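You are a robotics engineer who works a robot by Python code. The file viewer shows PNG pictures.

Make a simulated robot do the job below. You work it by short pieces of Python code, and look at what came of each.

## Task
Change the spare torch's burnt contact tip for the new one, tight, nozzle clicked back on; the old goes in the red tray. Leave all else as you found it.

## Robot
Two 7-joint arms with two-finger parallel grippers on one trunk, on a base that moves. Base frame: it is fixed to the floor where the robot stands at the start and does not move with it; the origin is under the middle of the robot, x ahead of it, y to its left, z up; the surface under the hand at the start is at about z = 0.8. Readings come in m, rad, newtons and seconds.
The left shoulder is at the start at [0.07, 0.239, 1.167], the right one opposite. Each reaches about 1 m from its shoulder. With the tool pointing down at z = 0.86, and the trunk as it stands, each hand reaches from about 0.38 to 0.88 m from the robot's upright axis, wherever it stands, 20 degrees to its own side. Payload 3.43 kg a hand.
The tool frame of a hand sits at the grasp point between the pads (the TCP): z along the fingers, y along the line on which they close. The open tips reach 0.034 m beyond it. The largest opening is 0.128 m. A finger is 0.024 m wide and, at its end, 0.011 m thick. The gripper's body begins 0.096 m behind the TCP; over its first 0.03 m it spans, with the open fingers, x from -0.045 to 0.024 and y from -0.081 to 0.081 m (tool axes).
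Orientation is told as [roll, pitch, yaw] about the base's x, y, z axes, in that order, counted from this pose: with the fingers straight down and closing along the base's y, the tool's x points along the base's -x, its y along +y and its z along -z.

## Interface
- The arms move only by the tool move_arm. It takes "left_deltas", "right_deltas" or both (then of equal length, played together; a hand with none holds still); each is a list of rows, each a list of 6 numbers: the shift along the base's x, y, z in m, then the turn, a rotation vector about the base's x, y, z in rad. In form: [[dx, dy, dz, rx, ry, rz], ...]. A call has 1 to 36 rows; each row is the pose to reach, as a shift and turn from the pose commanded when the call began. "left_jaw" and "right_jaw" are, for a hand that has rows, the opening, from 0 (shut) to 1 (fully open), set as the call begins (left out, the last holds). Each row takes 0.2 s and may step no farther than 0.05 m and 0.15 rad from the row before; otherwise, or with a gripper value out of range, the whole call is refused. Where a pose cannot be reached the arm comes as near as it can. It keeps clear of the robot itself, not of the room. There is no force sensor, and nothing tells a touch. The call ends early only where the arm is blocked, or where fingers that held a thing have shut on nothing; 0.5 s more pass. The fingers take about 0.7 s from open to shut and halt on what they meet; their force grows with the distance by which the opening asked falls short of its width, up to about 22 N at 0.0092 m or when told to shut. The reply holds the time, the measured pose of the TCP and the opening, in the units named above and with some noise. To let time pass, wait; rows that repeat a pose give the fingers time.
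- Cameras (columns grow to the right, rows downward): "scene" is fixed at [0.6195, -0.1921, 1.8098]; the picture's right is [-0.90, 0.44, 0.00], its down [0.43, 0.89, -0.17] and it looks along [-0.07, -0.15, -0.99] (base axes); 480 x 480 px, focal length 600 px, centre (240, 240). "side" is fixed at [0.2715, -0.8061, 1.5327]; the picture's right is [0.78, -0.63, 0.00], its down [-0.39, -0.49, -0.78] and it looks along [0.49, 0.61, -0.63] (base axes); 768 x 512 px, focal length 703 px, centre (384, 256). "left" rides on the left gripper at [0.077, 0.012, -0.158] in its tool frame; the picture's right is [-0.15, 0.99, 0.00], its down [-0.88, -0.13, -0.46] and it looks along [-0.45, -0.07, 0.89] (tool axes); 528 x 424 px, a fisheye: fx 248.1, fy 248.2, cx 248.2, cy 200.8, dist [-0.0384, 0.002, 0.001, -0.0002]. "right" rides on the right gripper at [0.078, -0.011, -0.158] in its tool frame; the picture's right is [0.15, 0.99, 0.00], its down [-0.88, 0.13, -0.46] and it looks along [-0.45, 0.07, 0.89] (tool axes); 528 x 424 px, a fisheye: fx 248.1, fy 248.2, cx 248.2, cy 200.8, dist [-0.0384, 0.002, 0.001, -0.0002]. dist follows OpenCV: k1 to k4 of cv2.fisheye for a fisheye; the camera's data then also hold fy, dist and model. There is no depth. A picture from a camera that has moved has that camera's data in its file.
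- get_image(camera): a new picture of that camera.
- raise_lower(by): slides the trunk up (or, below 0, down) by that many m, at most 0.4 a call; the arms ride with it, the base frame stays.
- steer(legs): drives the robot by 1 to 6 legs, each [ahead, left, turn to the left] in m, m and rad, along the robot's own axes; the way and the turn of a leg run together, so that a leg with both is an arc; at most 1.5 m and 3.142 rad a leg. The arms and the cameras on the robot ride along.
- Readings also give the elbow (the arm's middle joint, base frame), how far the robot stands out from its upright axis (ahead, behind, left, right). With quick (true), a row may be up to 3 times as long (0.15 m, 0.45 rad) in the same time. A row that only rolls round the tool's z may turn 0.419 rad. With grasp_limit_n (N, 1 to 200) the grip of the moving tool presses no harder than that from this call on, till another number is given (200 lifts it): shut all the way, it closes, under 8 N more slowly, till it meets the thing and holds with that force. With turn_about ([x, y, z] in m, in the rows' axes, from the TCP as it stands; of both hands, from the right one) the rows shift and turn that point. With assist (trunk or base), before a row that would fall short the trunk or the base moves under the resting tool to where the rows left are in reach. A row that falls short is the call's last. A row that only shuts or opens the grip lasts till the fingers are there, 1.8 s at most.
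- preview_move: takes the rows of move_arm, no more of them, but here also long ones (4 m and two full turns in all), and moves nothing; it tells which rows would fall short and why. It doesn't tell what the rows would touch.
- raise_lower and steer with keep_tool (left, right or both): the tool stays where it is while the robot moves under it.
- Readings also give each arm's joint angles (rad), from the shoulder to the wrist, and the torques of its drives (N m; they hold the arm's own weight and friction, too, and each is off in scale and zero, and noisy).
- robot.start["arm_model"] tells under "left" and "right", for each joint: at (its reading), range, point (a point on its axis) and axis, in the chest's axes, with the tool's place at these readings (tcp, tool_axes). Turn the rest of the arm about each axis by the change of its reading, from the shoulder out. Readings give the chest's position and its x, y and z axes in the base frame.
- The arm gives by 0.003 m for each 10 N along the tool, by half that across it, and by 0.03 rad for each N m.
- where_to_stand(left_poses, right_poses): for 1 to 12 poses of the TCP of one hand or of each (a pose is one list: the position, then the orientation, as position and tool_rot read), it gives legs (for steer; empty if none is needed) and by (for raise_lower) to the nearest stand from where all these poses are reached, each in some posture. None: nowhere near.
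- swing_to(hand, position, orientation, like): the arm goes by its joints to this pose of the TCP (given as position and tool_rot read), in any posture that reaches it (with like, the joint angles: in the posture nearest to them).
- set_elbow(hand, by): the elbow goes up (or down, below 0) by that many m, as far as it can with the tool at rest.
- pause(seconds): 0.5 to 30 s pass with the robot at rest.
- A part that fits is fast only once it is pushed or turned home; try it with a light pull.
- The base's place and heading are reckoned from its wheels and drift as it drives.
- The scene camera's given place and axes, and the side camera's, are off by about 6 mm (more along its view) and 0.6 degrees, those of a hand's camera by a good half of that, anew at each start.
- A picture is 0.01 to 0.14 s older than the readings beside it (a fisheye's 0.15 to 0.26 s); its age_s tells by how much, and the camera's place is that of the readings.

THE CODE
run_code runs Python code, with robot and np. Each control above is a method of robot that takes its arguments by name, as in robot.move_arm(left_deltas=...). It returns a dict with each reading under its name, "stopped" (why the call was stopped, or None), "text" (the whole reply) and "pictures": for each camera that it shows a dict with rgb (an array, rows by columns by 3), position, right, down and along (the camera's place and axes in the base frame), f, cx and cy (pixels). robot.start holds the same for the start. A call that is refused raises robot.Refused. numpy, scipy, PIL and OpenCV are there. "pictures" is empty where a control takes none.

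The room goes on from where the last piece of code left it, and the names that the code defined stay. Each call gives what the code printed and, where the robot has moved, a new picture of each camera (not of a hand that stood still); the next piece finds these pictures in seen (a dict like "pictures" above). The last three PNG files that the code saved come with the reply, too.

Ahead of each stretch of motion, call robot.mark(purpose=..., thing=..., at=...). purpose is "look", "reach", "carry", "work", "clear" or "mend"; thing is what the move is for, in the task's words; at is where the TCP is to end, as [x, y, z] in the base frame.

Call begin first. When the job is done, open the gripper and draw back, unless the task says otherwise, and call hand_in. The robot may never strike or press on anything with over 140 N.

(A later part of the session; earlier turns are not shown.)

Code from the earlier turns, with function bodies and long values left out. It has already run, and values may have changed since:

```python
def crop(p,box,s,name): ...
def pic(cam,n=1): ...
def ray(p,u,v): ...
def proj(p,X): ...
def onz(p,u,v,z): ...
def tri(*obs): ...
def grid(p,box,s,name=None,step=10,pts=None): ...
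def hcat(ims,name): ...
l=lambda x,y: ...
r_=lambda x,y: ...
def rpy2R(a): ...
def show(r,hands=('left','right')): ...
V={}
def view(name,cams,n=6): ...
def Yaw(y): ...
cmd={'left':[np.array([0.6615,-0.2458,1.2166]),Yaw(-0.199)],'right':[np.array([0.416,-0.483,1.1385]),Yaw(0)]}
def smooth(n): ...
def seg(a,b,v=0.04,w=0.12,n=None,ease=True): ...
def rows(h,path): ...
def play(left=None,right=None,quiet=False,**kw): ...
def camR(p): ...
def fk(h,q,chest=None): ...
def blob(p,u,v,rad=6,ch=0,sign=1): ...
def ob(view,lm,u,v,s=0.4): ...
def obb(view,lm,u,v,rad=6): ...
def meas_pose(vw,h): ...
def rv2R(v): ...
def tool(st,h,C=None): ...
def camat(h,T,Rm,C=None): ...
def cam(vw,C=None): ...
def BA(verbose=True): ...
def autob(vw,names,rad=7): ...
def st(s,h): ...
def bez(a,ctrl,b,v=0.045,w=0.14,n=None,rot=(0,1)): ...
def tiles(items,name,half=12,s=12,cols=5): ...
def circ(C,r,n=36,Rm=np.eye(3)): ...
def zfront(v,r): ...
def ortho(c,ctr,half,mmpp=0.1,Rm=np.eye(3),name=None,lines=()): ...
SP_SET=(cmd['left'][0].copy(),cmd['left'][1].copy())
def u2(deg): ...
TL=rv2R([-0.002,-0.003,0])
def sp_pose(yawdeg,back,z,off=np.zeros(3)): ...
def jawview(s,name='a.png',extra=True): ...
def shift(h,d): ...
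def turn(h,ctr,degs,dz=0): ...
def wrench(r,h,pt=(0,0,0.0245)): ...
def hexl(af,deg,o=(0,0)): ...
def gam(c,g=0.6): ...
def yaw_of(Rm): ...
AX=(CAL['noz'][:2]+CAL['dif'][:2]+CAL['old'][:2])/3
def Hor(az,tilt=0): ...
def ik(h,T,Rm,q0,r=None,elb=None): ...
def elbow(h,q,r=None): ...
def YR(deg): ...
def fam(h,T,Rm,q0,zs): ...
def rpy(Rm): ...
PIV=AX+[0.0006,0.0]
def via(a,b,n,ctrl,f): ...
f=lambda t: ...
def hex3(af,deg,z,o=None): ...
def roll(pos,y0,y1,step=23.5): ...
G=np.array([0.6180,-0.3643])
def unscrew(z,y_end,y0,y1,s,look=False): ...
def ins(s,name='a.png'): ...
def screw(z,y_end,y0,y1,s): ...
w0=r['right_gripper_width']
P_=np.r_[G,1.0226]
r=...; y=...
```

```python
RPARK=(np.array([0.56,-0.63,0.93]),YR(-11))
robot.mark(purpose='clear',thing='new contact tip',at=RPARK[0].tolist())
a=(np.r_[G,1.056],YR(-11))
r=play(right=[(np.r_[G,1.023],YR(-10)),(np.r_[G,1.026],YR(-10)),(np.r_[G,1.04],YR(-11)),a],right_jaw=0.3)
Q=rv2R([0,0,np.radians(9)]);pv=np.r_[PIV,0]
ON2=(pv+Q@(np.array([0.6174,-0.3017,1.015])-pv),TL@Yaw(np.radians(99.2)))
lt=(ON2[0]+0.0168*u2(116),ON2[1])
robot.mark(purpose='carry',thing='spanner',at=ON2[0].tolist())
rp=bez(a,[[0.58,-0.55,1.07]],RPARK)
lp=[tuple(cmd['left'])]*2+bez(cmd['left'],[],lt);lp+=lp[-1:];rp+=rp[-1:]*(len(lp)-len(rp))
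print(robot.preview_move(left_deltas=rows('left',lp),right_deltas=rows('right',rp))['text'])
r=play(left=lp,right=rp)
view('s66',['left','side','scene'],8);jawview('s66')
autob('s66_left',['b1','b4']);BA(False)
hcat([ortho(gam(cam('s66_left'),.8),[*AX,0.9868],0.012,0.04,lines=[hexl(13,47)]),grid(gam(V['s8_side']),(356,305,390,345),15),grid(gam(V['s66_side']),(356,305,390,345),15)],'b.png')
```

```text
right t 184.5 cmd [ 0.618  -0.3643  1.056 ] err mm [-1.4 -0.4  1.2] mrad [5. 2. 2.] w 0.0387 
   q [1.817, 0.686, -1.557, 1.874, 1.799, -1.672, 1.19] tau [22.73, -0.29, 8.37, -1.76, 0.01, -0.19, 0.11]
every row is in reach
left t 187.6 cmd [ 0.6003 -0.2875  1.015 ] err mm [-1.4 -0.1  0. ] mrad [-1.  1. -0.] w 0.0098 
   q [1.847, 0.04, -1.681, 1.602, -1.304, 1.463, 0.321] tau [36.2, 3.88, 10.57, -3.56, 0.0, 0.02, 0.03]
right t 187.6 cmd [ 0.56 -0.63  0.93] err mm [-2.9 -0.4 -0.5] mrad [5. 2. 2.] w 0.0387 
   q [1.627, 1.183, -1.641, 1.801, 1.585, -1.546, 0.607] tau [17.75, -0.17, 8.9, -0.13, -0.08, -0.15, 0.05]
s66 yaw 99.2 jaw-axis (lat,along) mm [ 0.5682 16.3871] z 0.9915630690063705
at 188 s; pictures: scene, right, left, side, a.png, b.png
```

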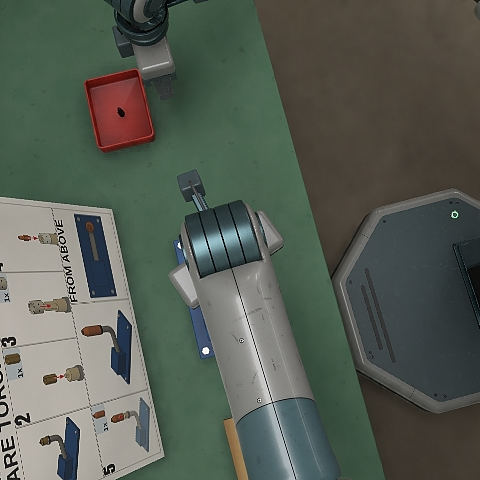

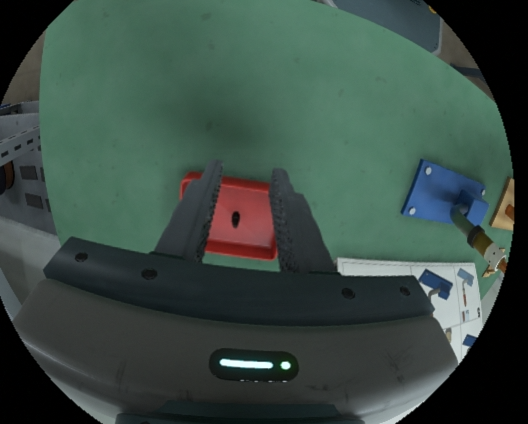

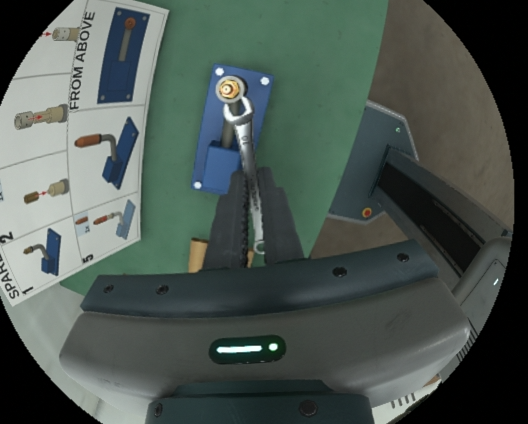

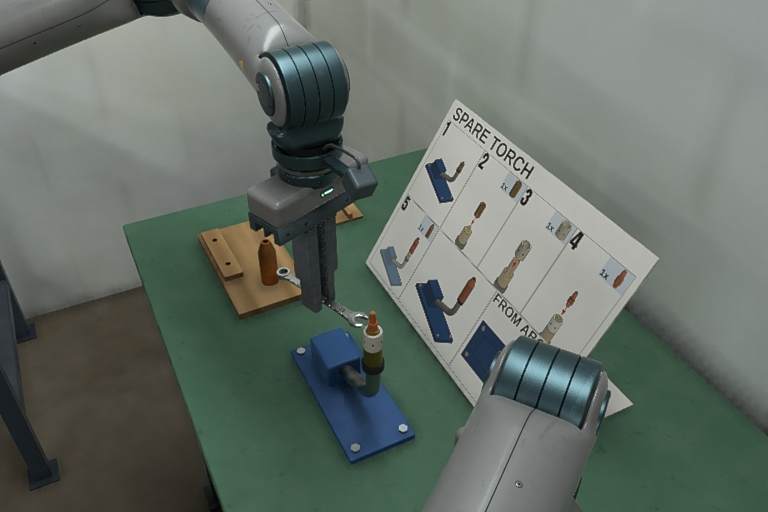

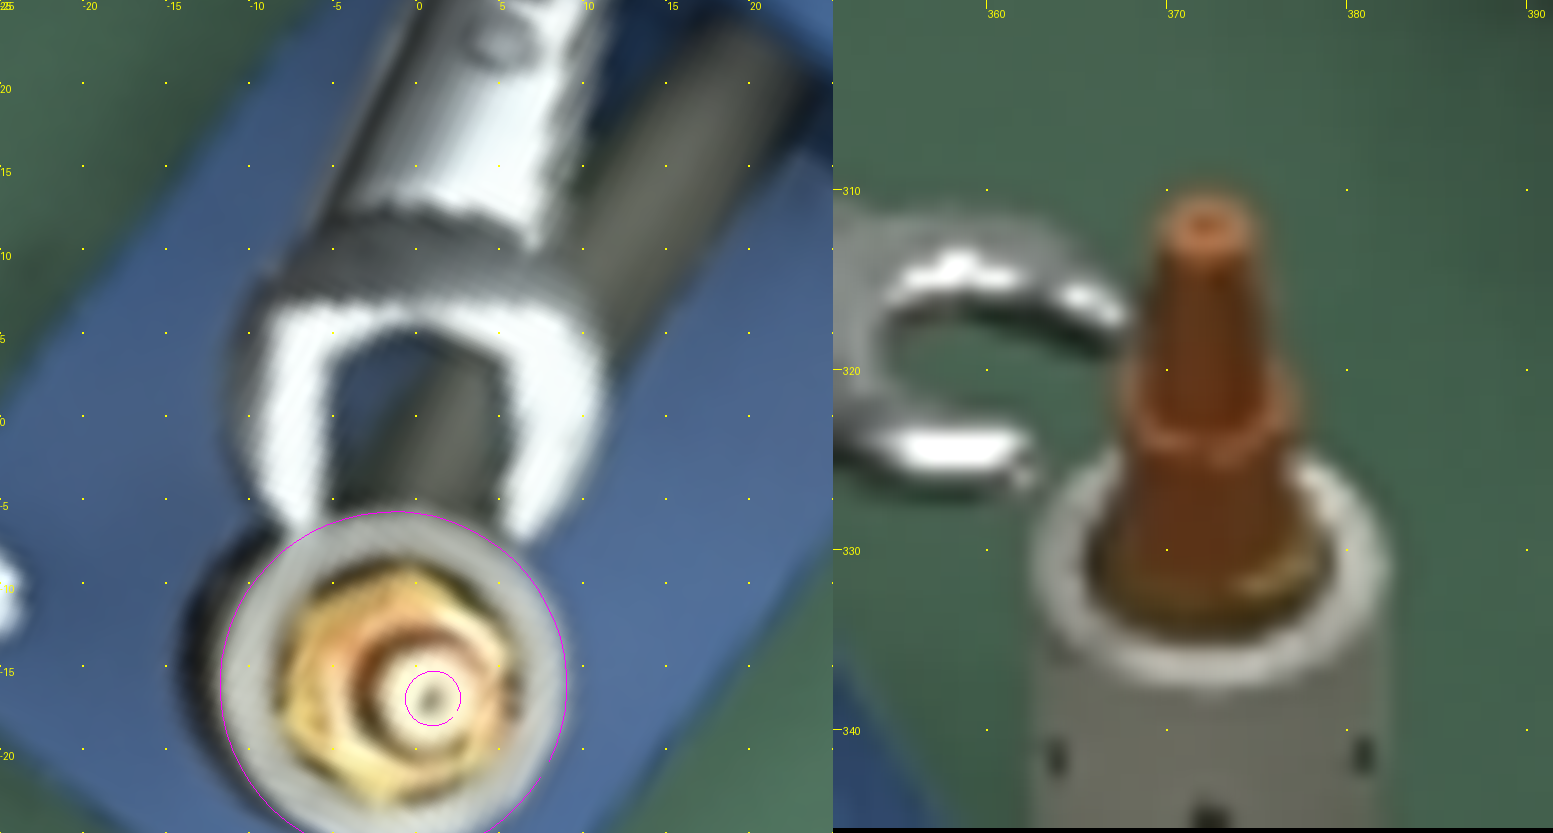

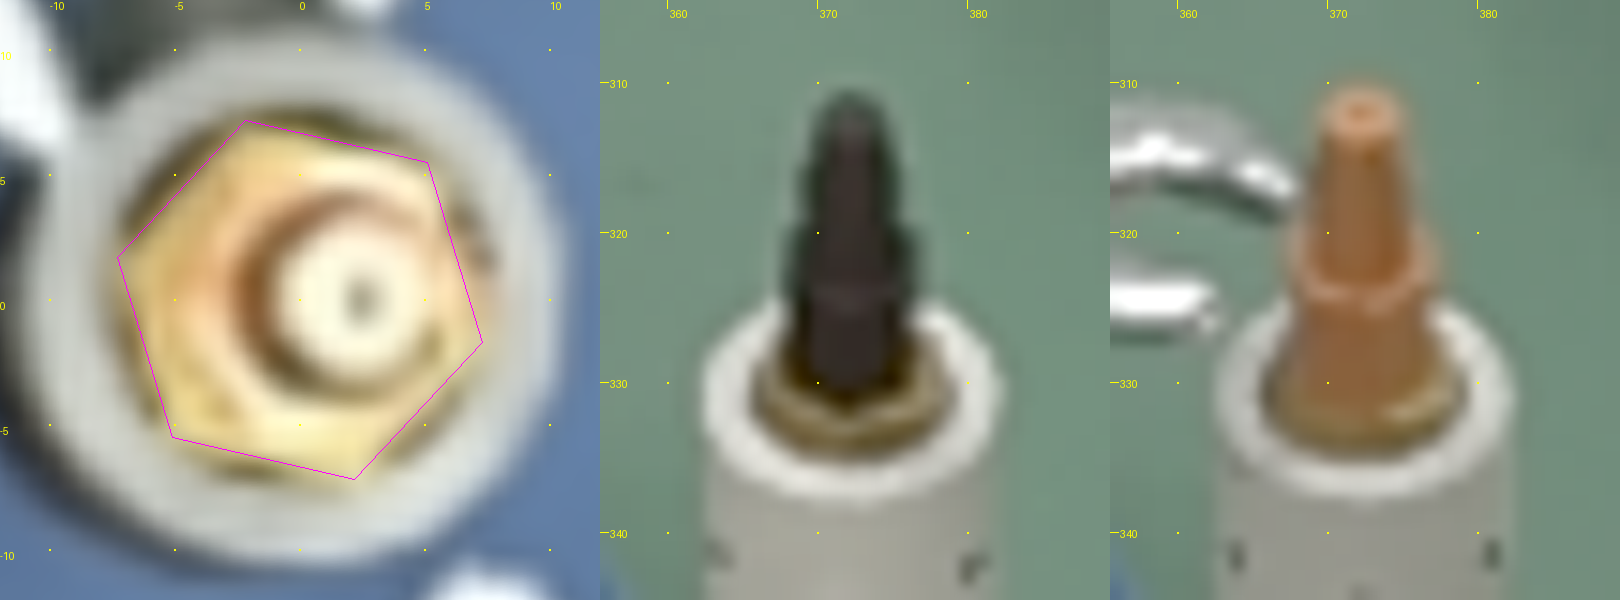

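```python
view('s66',['left','side'],14)
def chroma(c):
    c=dict(c);f=c['rgb'].astype(float)+1;x=(f[...,0]-f[...,1])/(f[...,0]-f[...,2]+12);x=np.clip((x-0.05)/0.5,0,1)*255
    c['rgb']=np.ascontiguousarray(np.repeat(x[...,None],3,2).astype(np.uint8));return c
def contrast(c,lo,hi):
    c=dict(c);c['rgb']=(np.clip((c['rgb'].astype(float)-lo)/(hi-lo),0,1)*255).astype(np.uint8);return c
c=cam('s66_left');cs=cam('s66_side')
hcat([ortho(chroma(c),[*AX,0.9965],0.01,0.04),ortho(contrast(c,130,255),[*AX,0.9965],0.01,0.04),ortho(contrast(cs,30,140),[*AX,0.9965],0.01,0.04)],'a.png')
hcat([ortho(chroma(c),[*AX,0.9965],0.01,0.04,lines=[hexl(9.6,63)]),ortho(contrast(c,130,255),[*AX,0.9965],0.01,0.04,lines=[hexl(9.6,63)]),ortho(contrast(cs,30,140),[*AX,0.9965],0.01,0.04,lines=[hexl(9.6,63)])],'b.png')
```

```text
code84:4: RuntimeWarning: divide by zero encountered in divide
  c=dict(c);f=c['rgb'].astype(float)+1;x=(f[...,0]-f[...,1])/(f[...,0]-f[...,2]+12);x=np.clip((x-0.05)/0.5,0,1)*255
at 188 s; pictures: a.png, b.png
```

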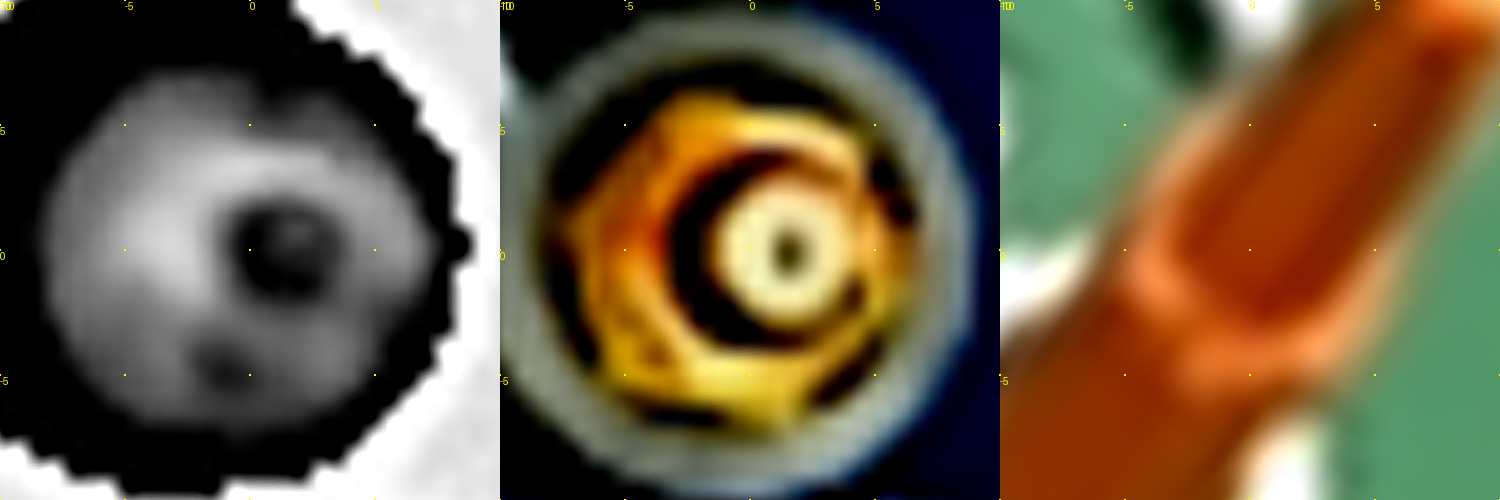

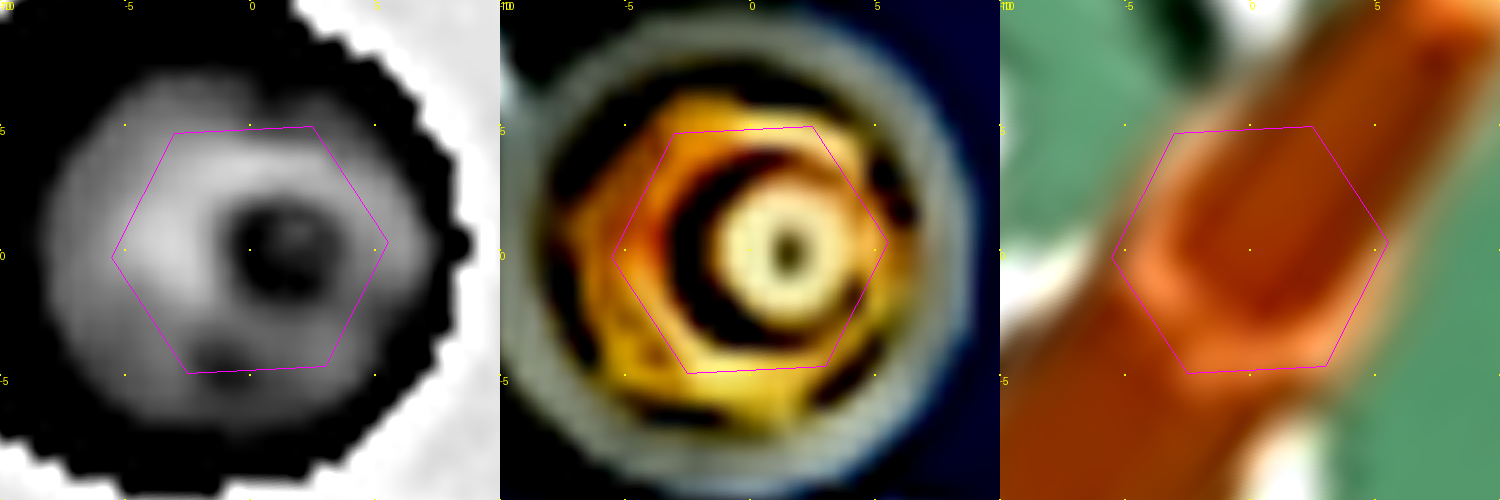

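```python
pth=turn('left',PIV,[4,8,8]);d=-0.003*u2(124)-0.0006*u2(34)+[0,0,0.0003]
r=play(left=[(p+d*f,Q) for (p,Q),f in zip(pth,(0.5,1,1))])
view('s67',['left','side'],5);jawview('s67')
```

```text
left t 188.6 cmd [ 0.591  -0.2936  1.0153] err mm [-1.5 -0.6  1.2] mrad [ 0.  1. -5.] w 0.0098 
   q [1.857, 0.021, -1.688, 1.6, -1.29, 1.454, 0.469] tau [36.23, 5.33, 11.15, -3.46, -0.07, -0.08, 0.13]
s67 yaw 107.0 jaw-axis (lat,along) mm [-0.8388 11.966 ] z 0.9925406852310176
at 189 s; pictures: scene, left, side, a.png
```

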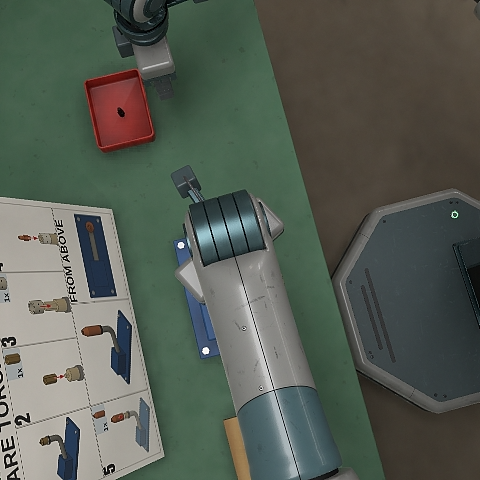

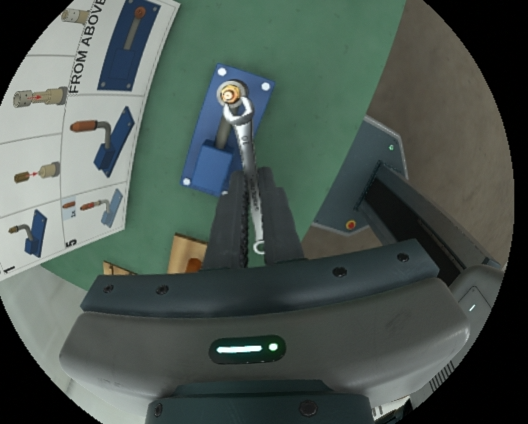

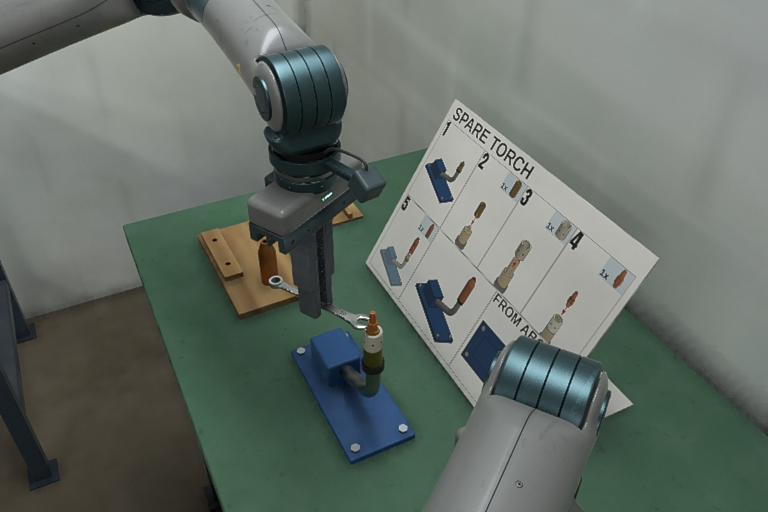

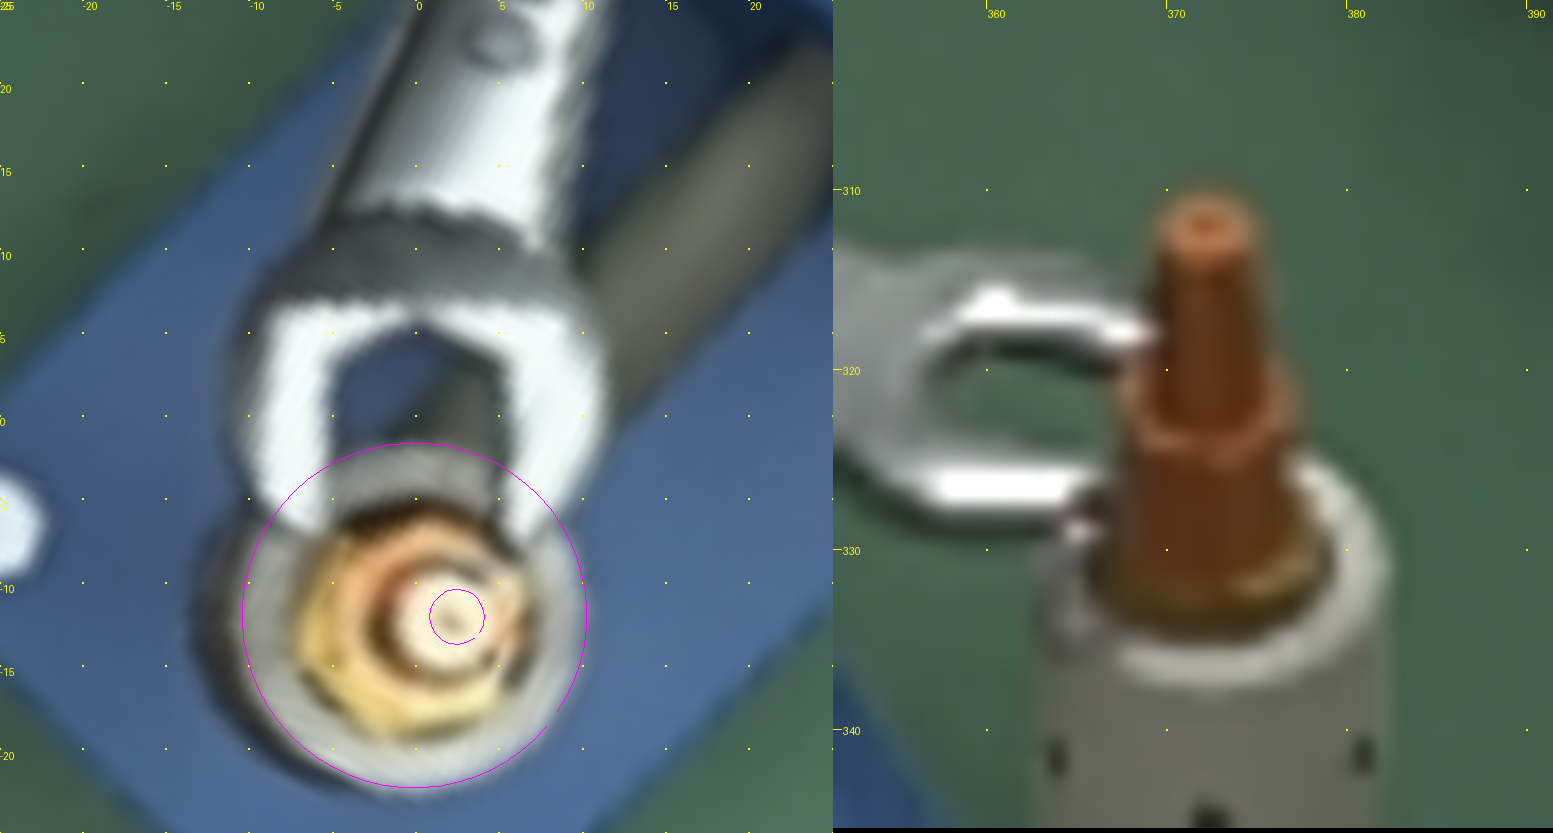

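```python
robot.mark(purpose='work',thing='new contact tip',at=[0.618,-0.301,1.016])
lat=0.00035*u2(34);d=-0.0125*u2(124)
r=play(left=[shift('left',d*f+lat) for f in (0.15,0.35,0.6,0.85,1)]);print(wrench(r,'left'))
view('s68',['left','side'],5);jawview('s68')
```

```text
left t 189.9 cmd [ 0.5983 -0.3038  1.0153] err mm [-1.2 -0.4  0.8] mrad [ 0.  1. -5.] w 0.0098 
   q [1.85, 0.0, -1.688, 1.552, -1.29, 1.461, 0.443] tau [36.79, 4.91, 11.29, -3.39, -0.19, -0.08, 0.13]
(array([ 0.6509, -0.3418,  0.0762]), np.float64(0.04434981594337632))
s68 yaw 107.0 jaw-axis (lat,along) mm [ 0.1485 -0.037 ] z 0.9912076493716456
at 190 s; pictures: scene, left, side, a.png
```

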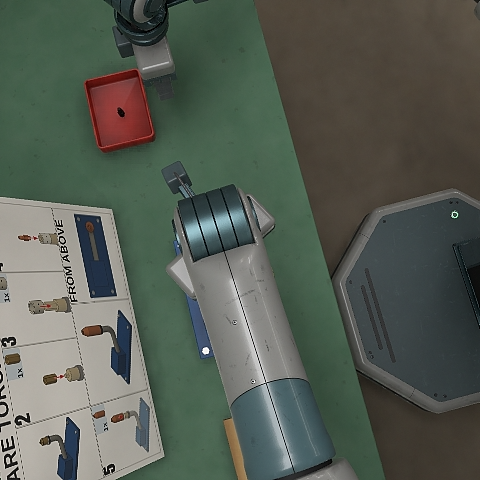

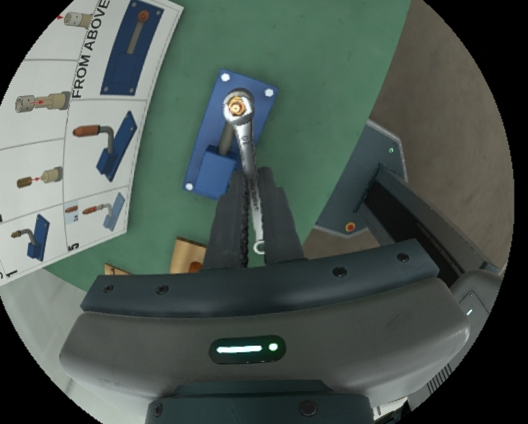

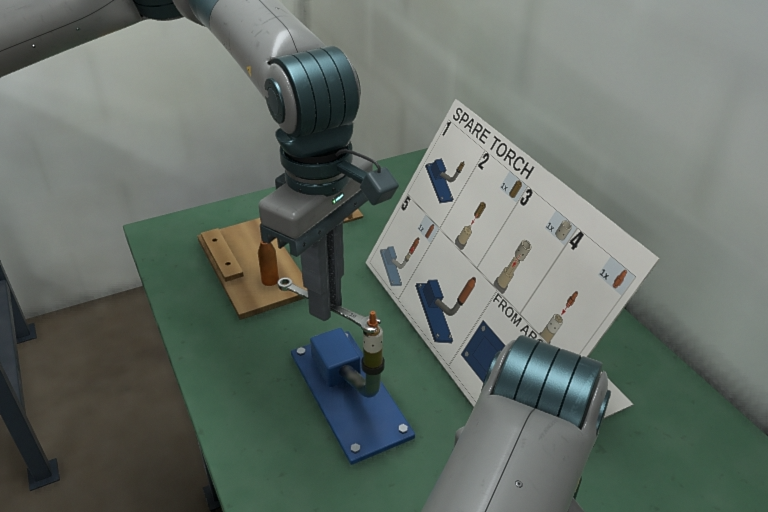

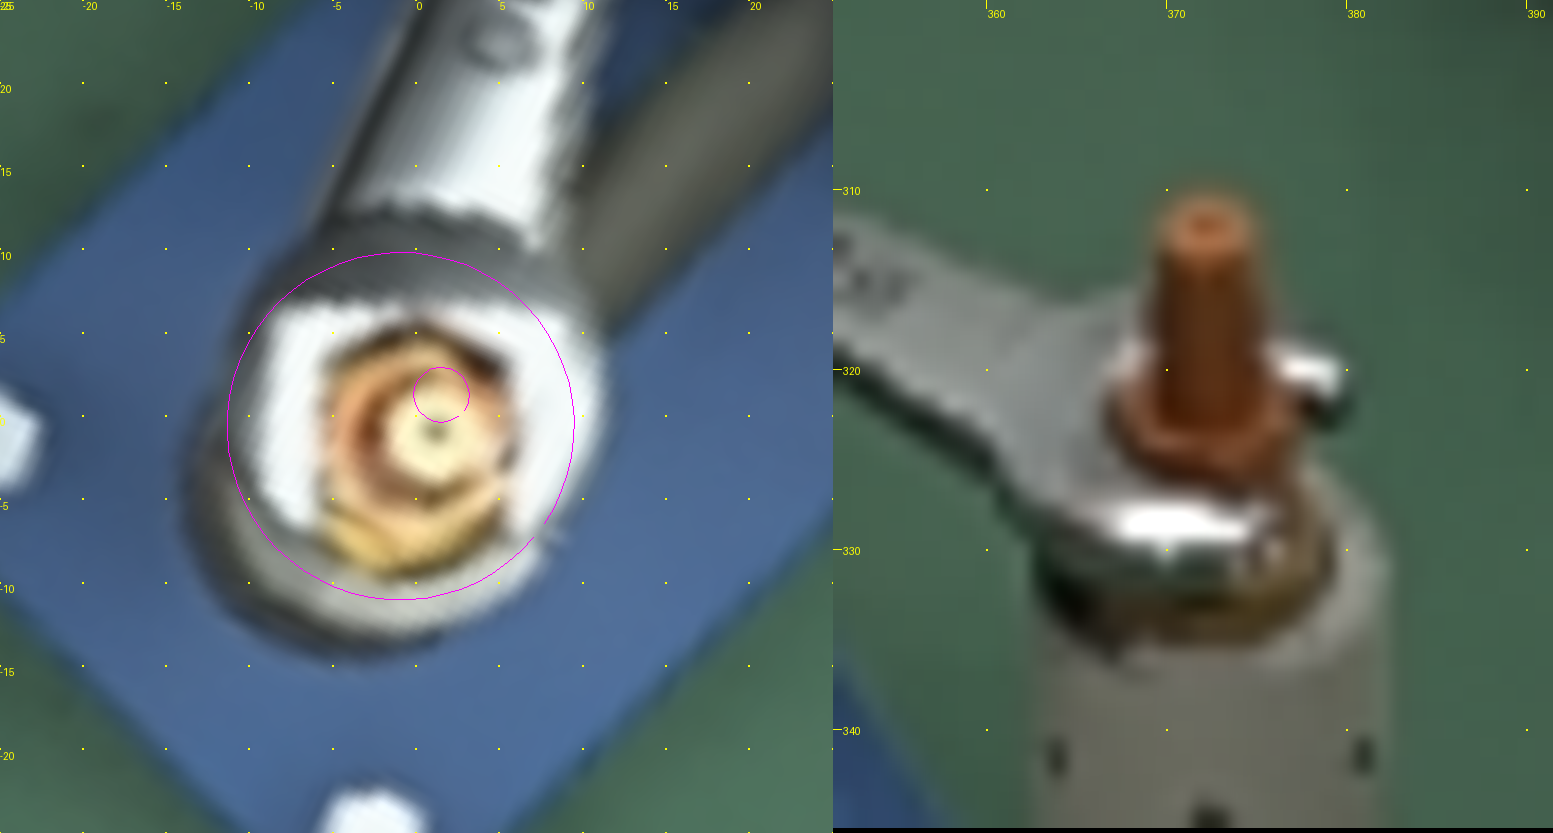

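```python
d=-0.0012*u2(124)
r=play(left=[shift('left',d)]+[(p+d,Q) for p,Q in turn('left',PIV,[-3,-6,-9])],quiet=True)
def rep(r): 
    F,tq=wrench(r,'left');print(round(yaw_of(cmd['left'][1]),1),'lag',round(np.degrees(r['left_tool_rot'][2])-yaw_of(cmd['left'][1]),2),F.round(2),round(tq,2),r['left_gripper_width']);return tq
tq=rep(r)
for a in (4,3,3,2.5,2.5):
    if tq<-0.55: break
    r=play(left=turn('left',PIV,[-a]),quiet=True);tq=rep(r)
view('s69',['left','side'],6);jawview('s69')
```

```text
98.2 lag 0.41 [ 3.01 -2.02 -0.13] -0.3 0.0099
94.2 lag 0.74 [ 2.94 -3.41 -0.23] -0.39 0.0099
91.2 lag 0.93 [ 3.02 -4.05 -0.3 ] -0.48 0.0099
88.2 lag 0.67 [ 2.41 -4.73 -0.21] -0.36 0.0099
85.7 lag 0.64 [ 4.28 -5.15 -0.16] -0.44 0.0099
83.2 lag 0.68 [ 1.77 -4.06 -0.3 ] -0.43 0.0099
s69 yaw 84.0 jaw-axis (lat,along) mm [-0.0921  1.0213] z 0.9917190880607589
at 195 s; pictures: scene, left, side, a.png
```

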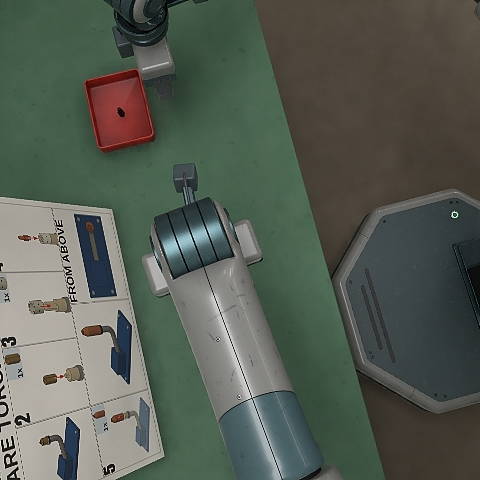

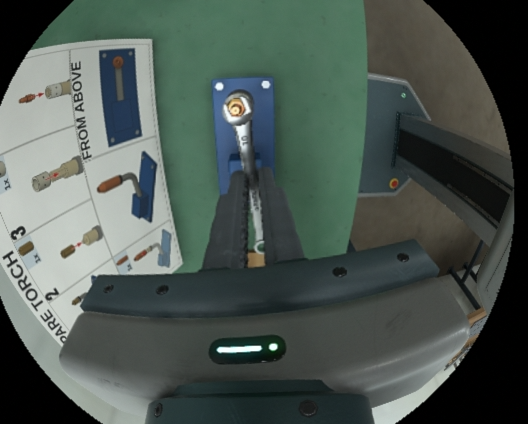

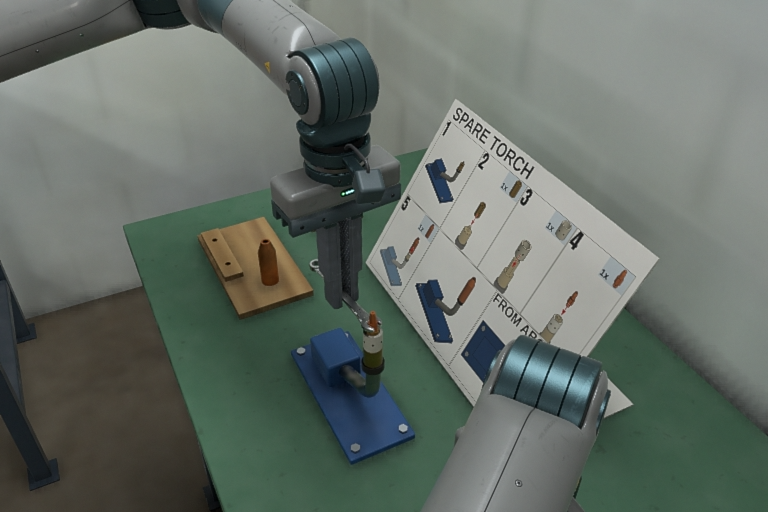

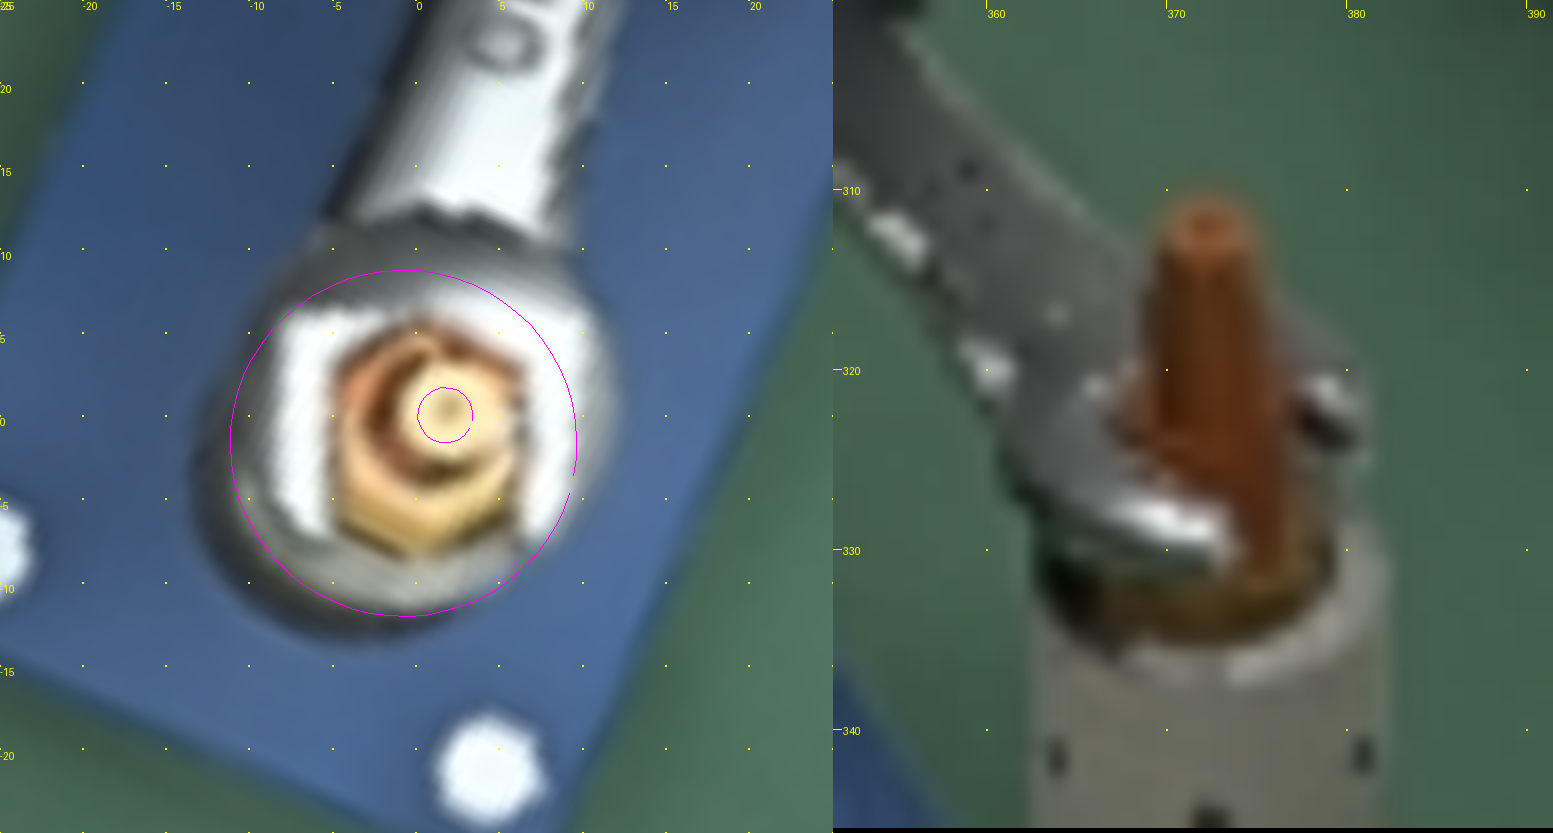

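```python
hist=[tq]
for a in (4,4,4,3):
    r=play(left=[(p+[0.0001,0.0001,0],Q) for p,Q in turn('left',PIV,[-a])],quiet=True);hist.append(rep(r))
    if hist[-1]<-0.68 or np.mean(hist[-2:])<-0.58: break
view('s70',['left','side'],8);jawview('s70')
for s in ['s69','s70']: autob(s+'_left',['b1','b2'])
BA(False)
hcat([ortho(gam(cam(s+'_left'),.8),[*AX,0.9868],0.012,0.05,lines=[hexl(13,47)]) for s in ['s66','s69','s70']],'b.png')
```

```text
79.2 lag 1.53 [10.61 -5.31 -0.71] -1.42 0.0107
s70 yaw 80.8 jaw-axis (lat,along) mm [-2.5292  0.8712] z 0.9921721866995541
at 195 s; pictures: scene, left, side, a.png, b.png
```

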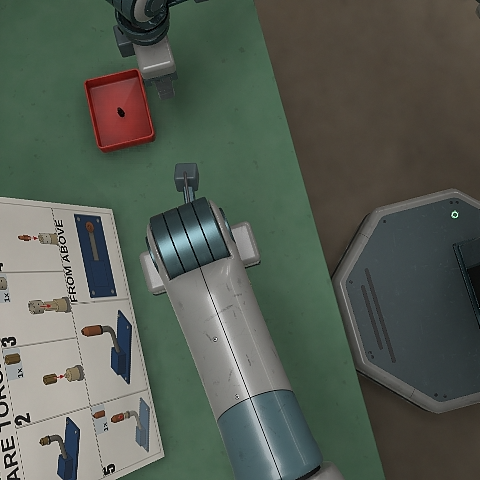

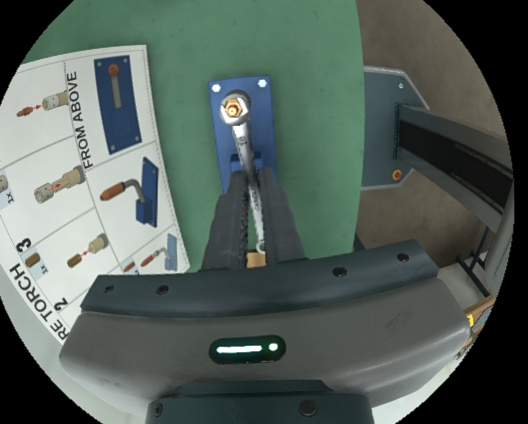

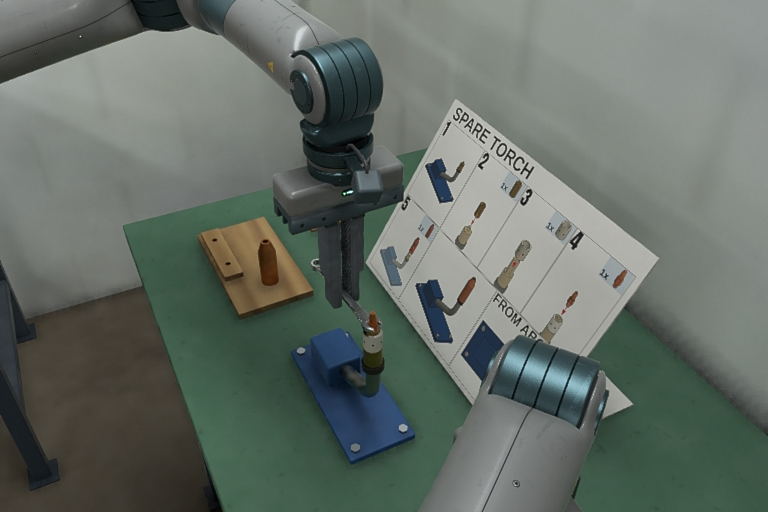

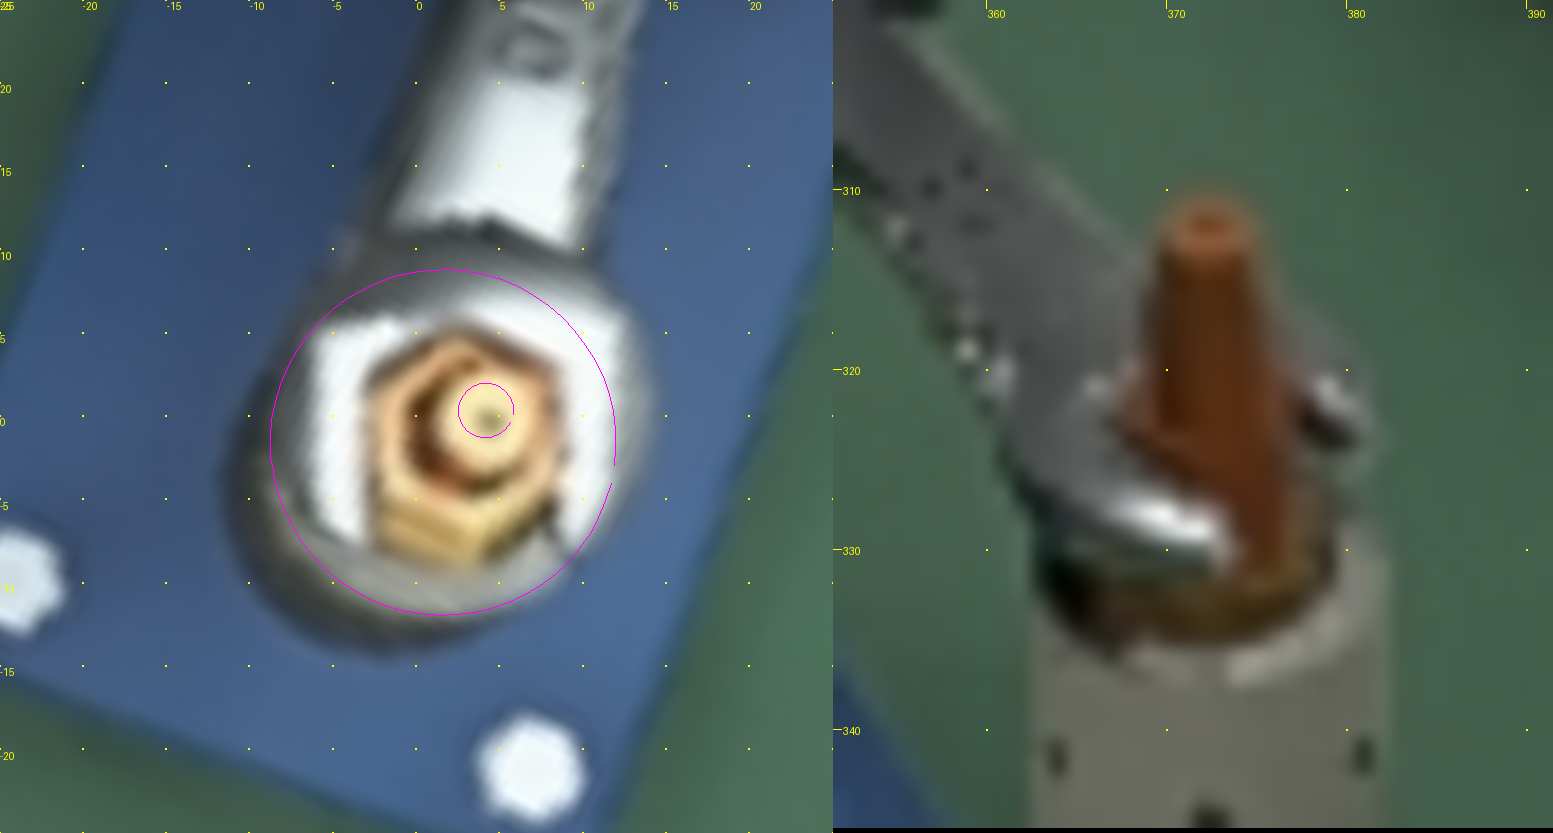

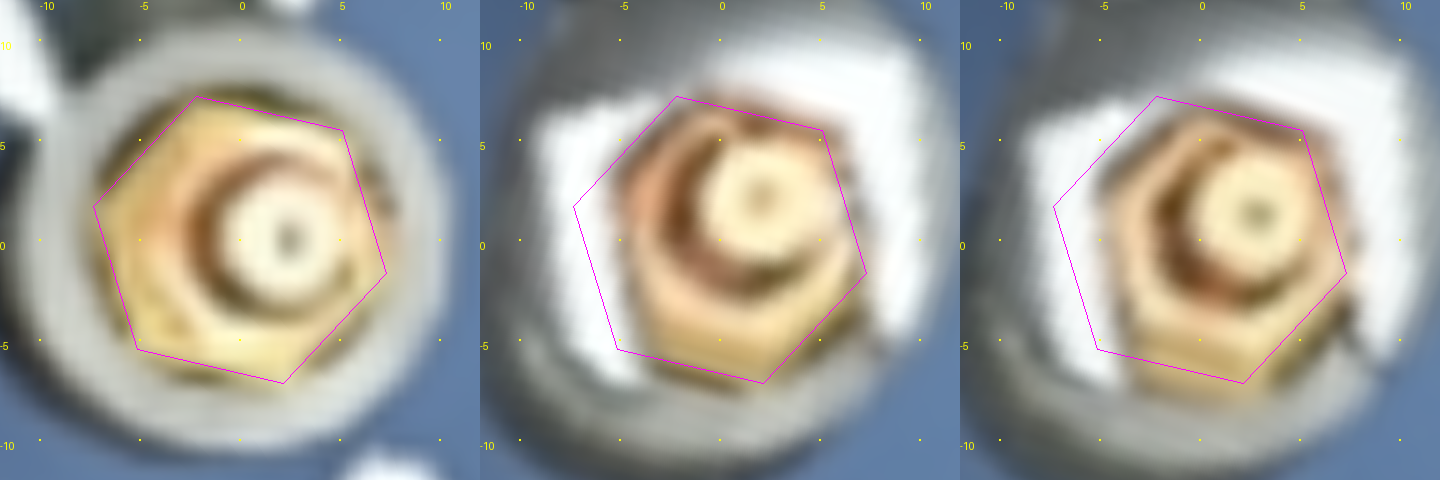

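```python
robot.mark(purpose='clear',thing='spanner',at=[0.615,-0.28,1.016])
pp=turn('left',PIV,[4,7]);p1=pp[-1]
r=play(left=pp+[(p1[0]+u2(104)*d,p1[1]) for d in (0.004,0.010,0.022)]);print(wrench(r,'left'))
view('s71',['left','side'],8);jawview('s71')
robot.mark(purpose='carry',thing='spanner',at=SP_SET[0].tolist())
tg=(SP_SET[0]+[0,0,0.014],SP_SET[1])
lp=bez(cmd['left'],[[0.62,-0.12,1.03],[0.85,0.05,1.0]],tg,rot=(0,0.92))
print(len(lp),robot.preview_move(left_deltas=rows('left',lp))['text'])
autob('s71_left',['b1','b4']);BA(False)
hcat([ortho(contrast(cam('s71_left'),110,255),[*AX,0.9868],0.012,0.04,lines=[hexl(13,47)]),grid(gam(V['s66_side']),(356,305,390,345),15),grid(gam(V['s71_side']),(356,305,390,345),15)],'b.png')
```

```text
left t 196.8 cmd [ 0.6164 -0.2802  1.0153] err mm [-2.4  0.4  1.1] mrad [ 3. -1.  3.] w 0.0097 
   q [1.826, 0.059, -1.658, 1.585, -1.326, 1.496, 0.066] tau [37.29, 4.42, 10.72, -3.56, -0.04, 0.05, -0.01]
(array([ 0.0987,  0.2482, -0.0639]), np.float64(-0.07310287419564512))
s71 yaw 86.3 jaw-axis (lat,along) mm [-0.7606 21.2925] z 0.9917150240136845
19 every row is in reach
at 197 s; pictures: scene, left, side, a.png, b.png
```

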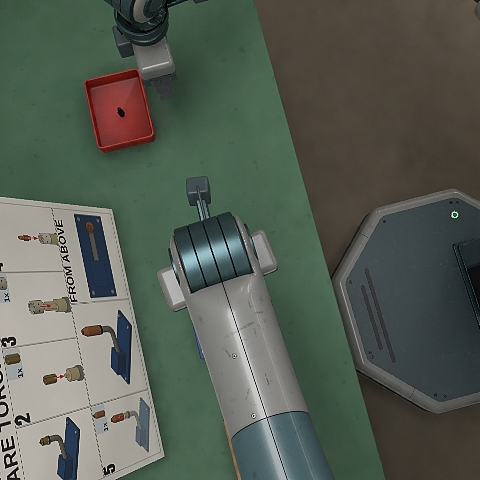

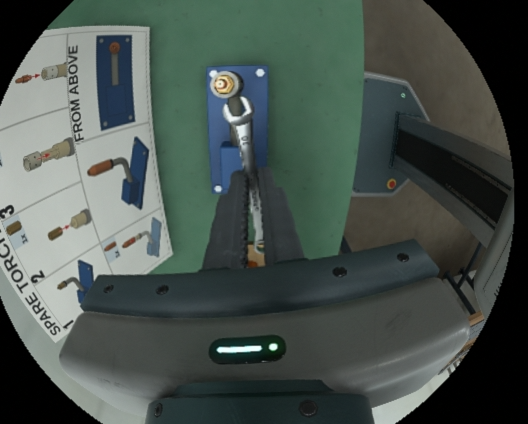

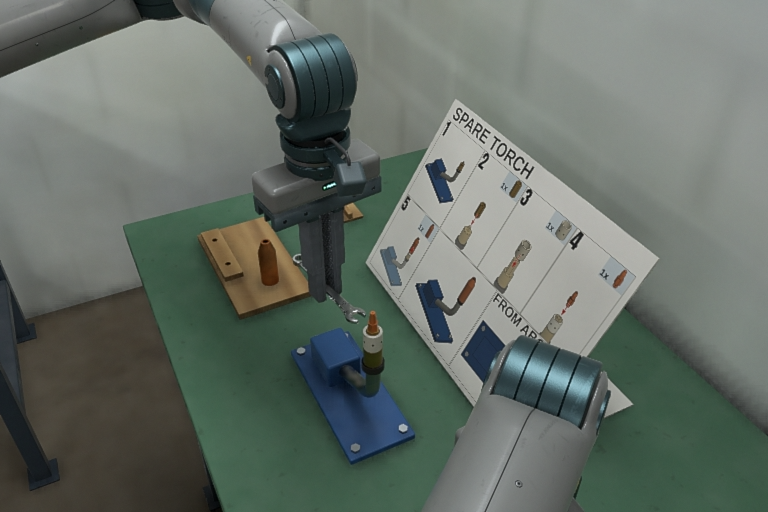

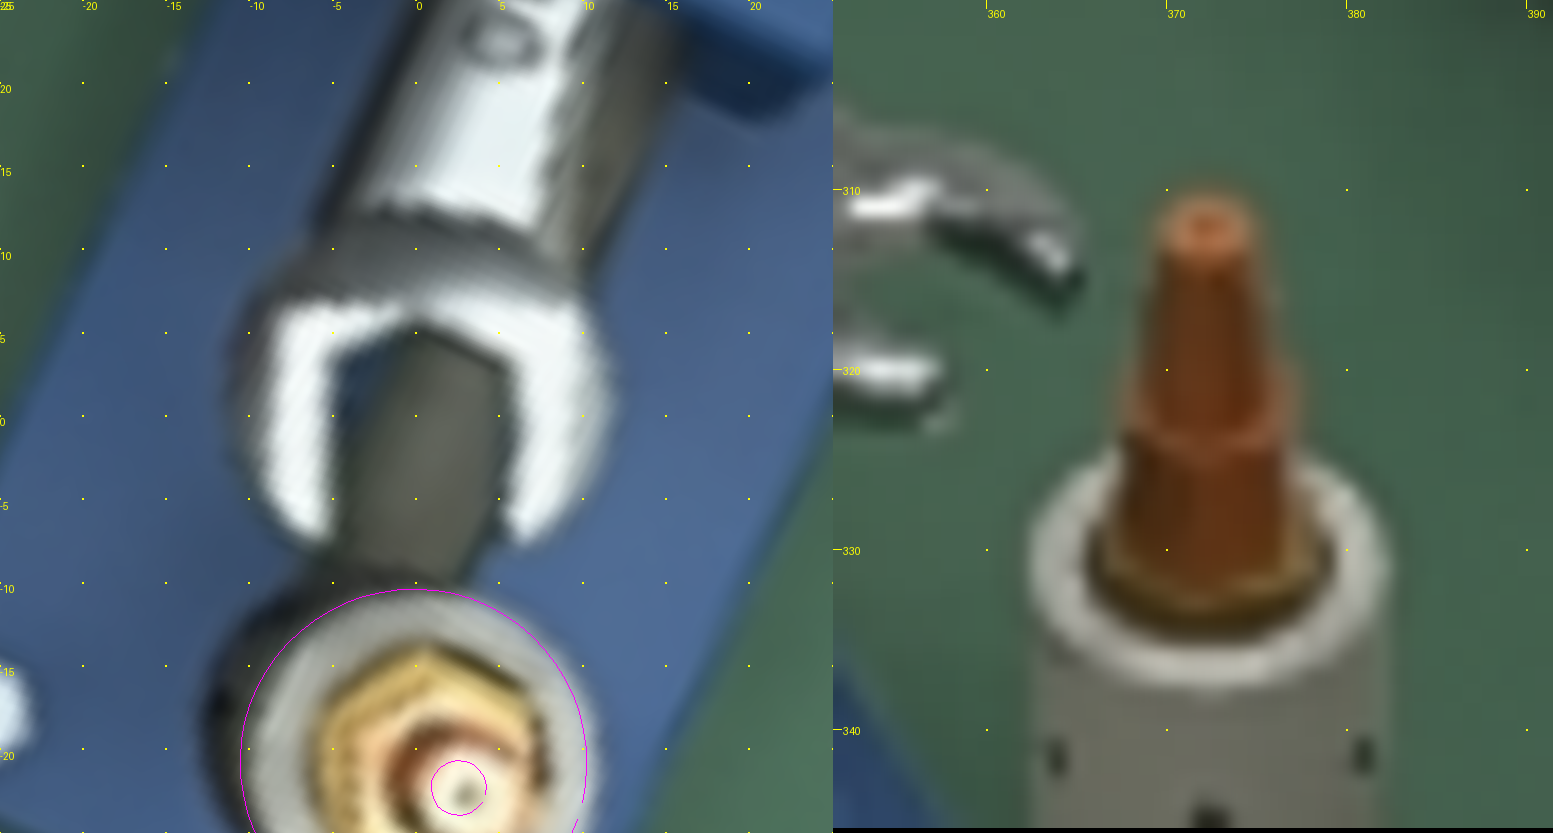

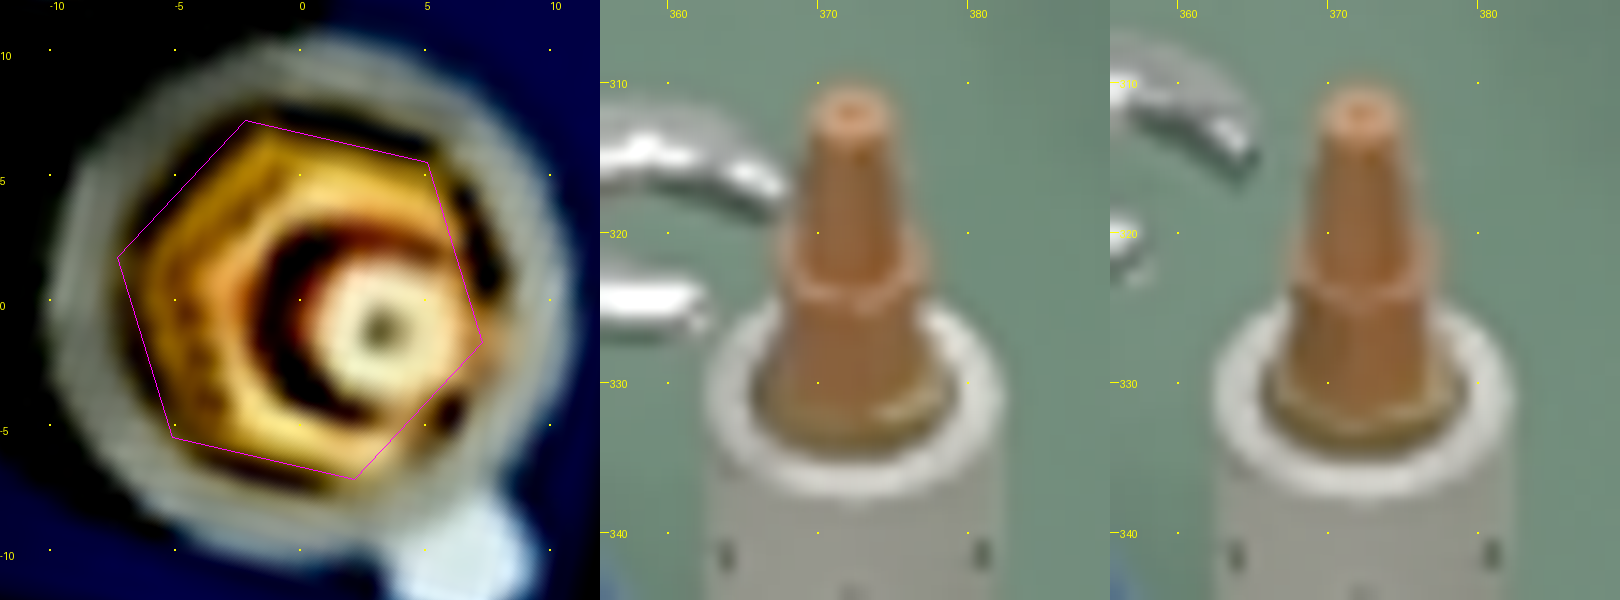

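```python
r=play(left=lp+[(SP_SET[0]+[0,-0.0005,z],SP_SET[1]) for z in (0.007,0.003,0.0005)])
view('s72',['left','side'],5);st('s72','left')
hcat([grid(V['s12_left'],(205,90,300,260),5),grid(V['s72_left'],(205,90,300,260),5),grid(V['s72_side'],(285,170,385,250),6)],'a.png')
```

```text
left t 201.7 cmd [0.8535 0.0521 0.8425] err mm [-2.3  0.8  0.5] mrad [2. 2. 2.] w 0.0097 
   q [1.506, 0.618, -1.689, 1.319, -1.588, 1.401, -2.449] tau [39.81, 3.26, 10.74, -0.2, -0.21, -0.08, 0.08]
s72 left T [0.8512 0.0527 0.8437] rpy [ 0.0015 -0.0024 -0.2097] T-cmd mm [-2.3  0.6  1.2]
at 202 s; pictures: scene, left, side, a.png
```

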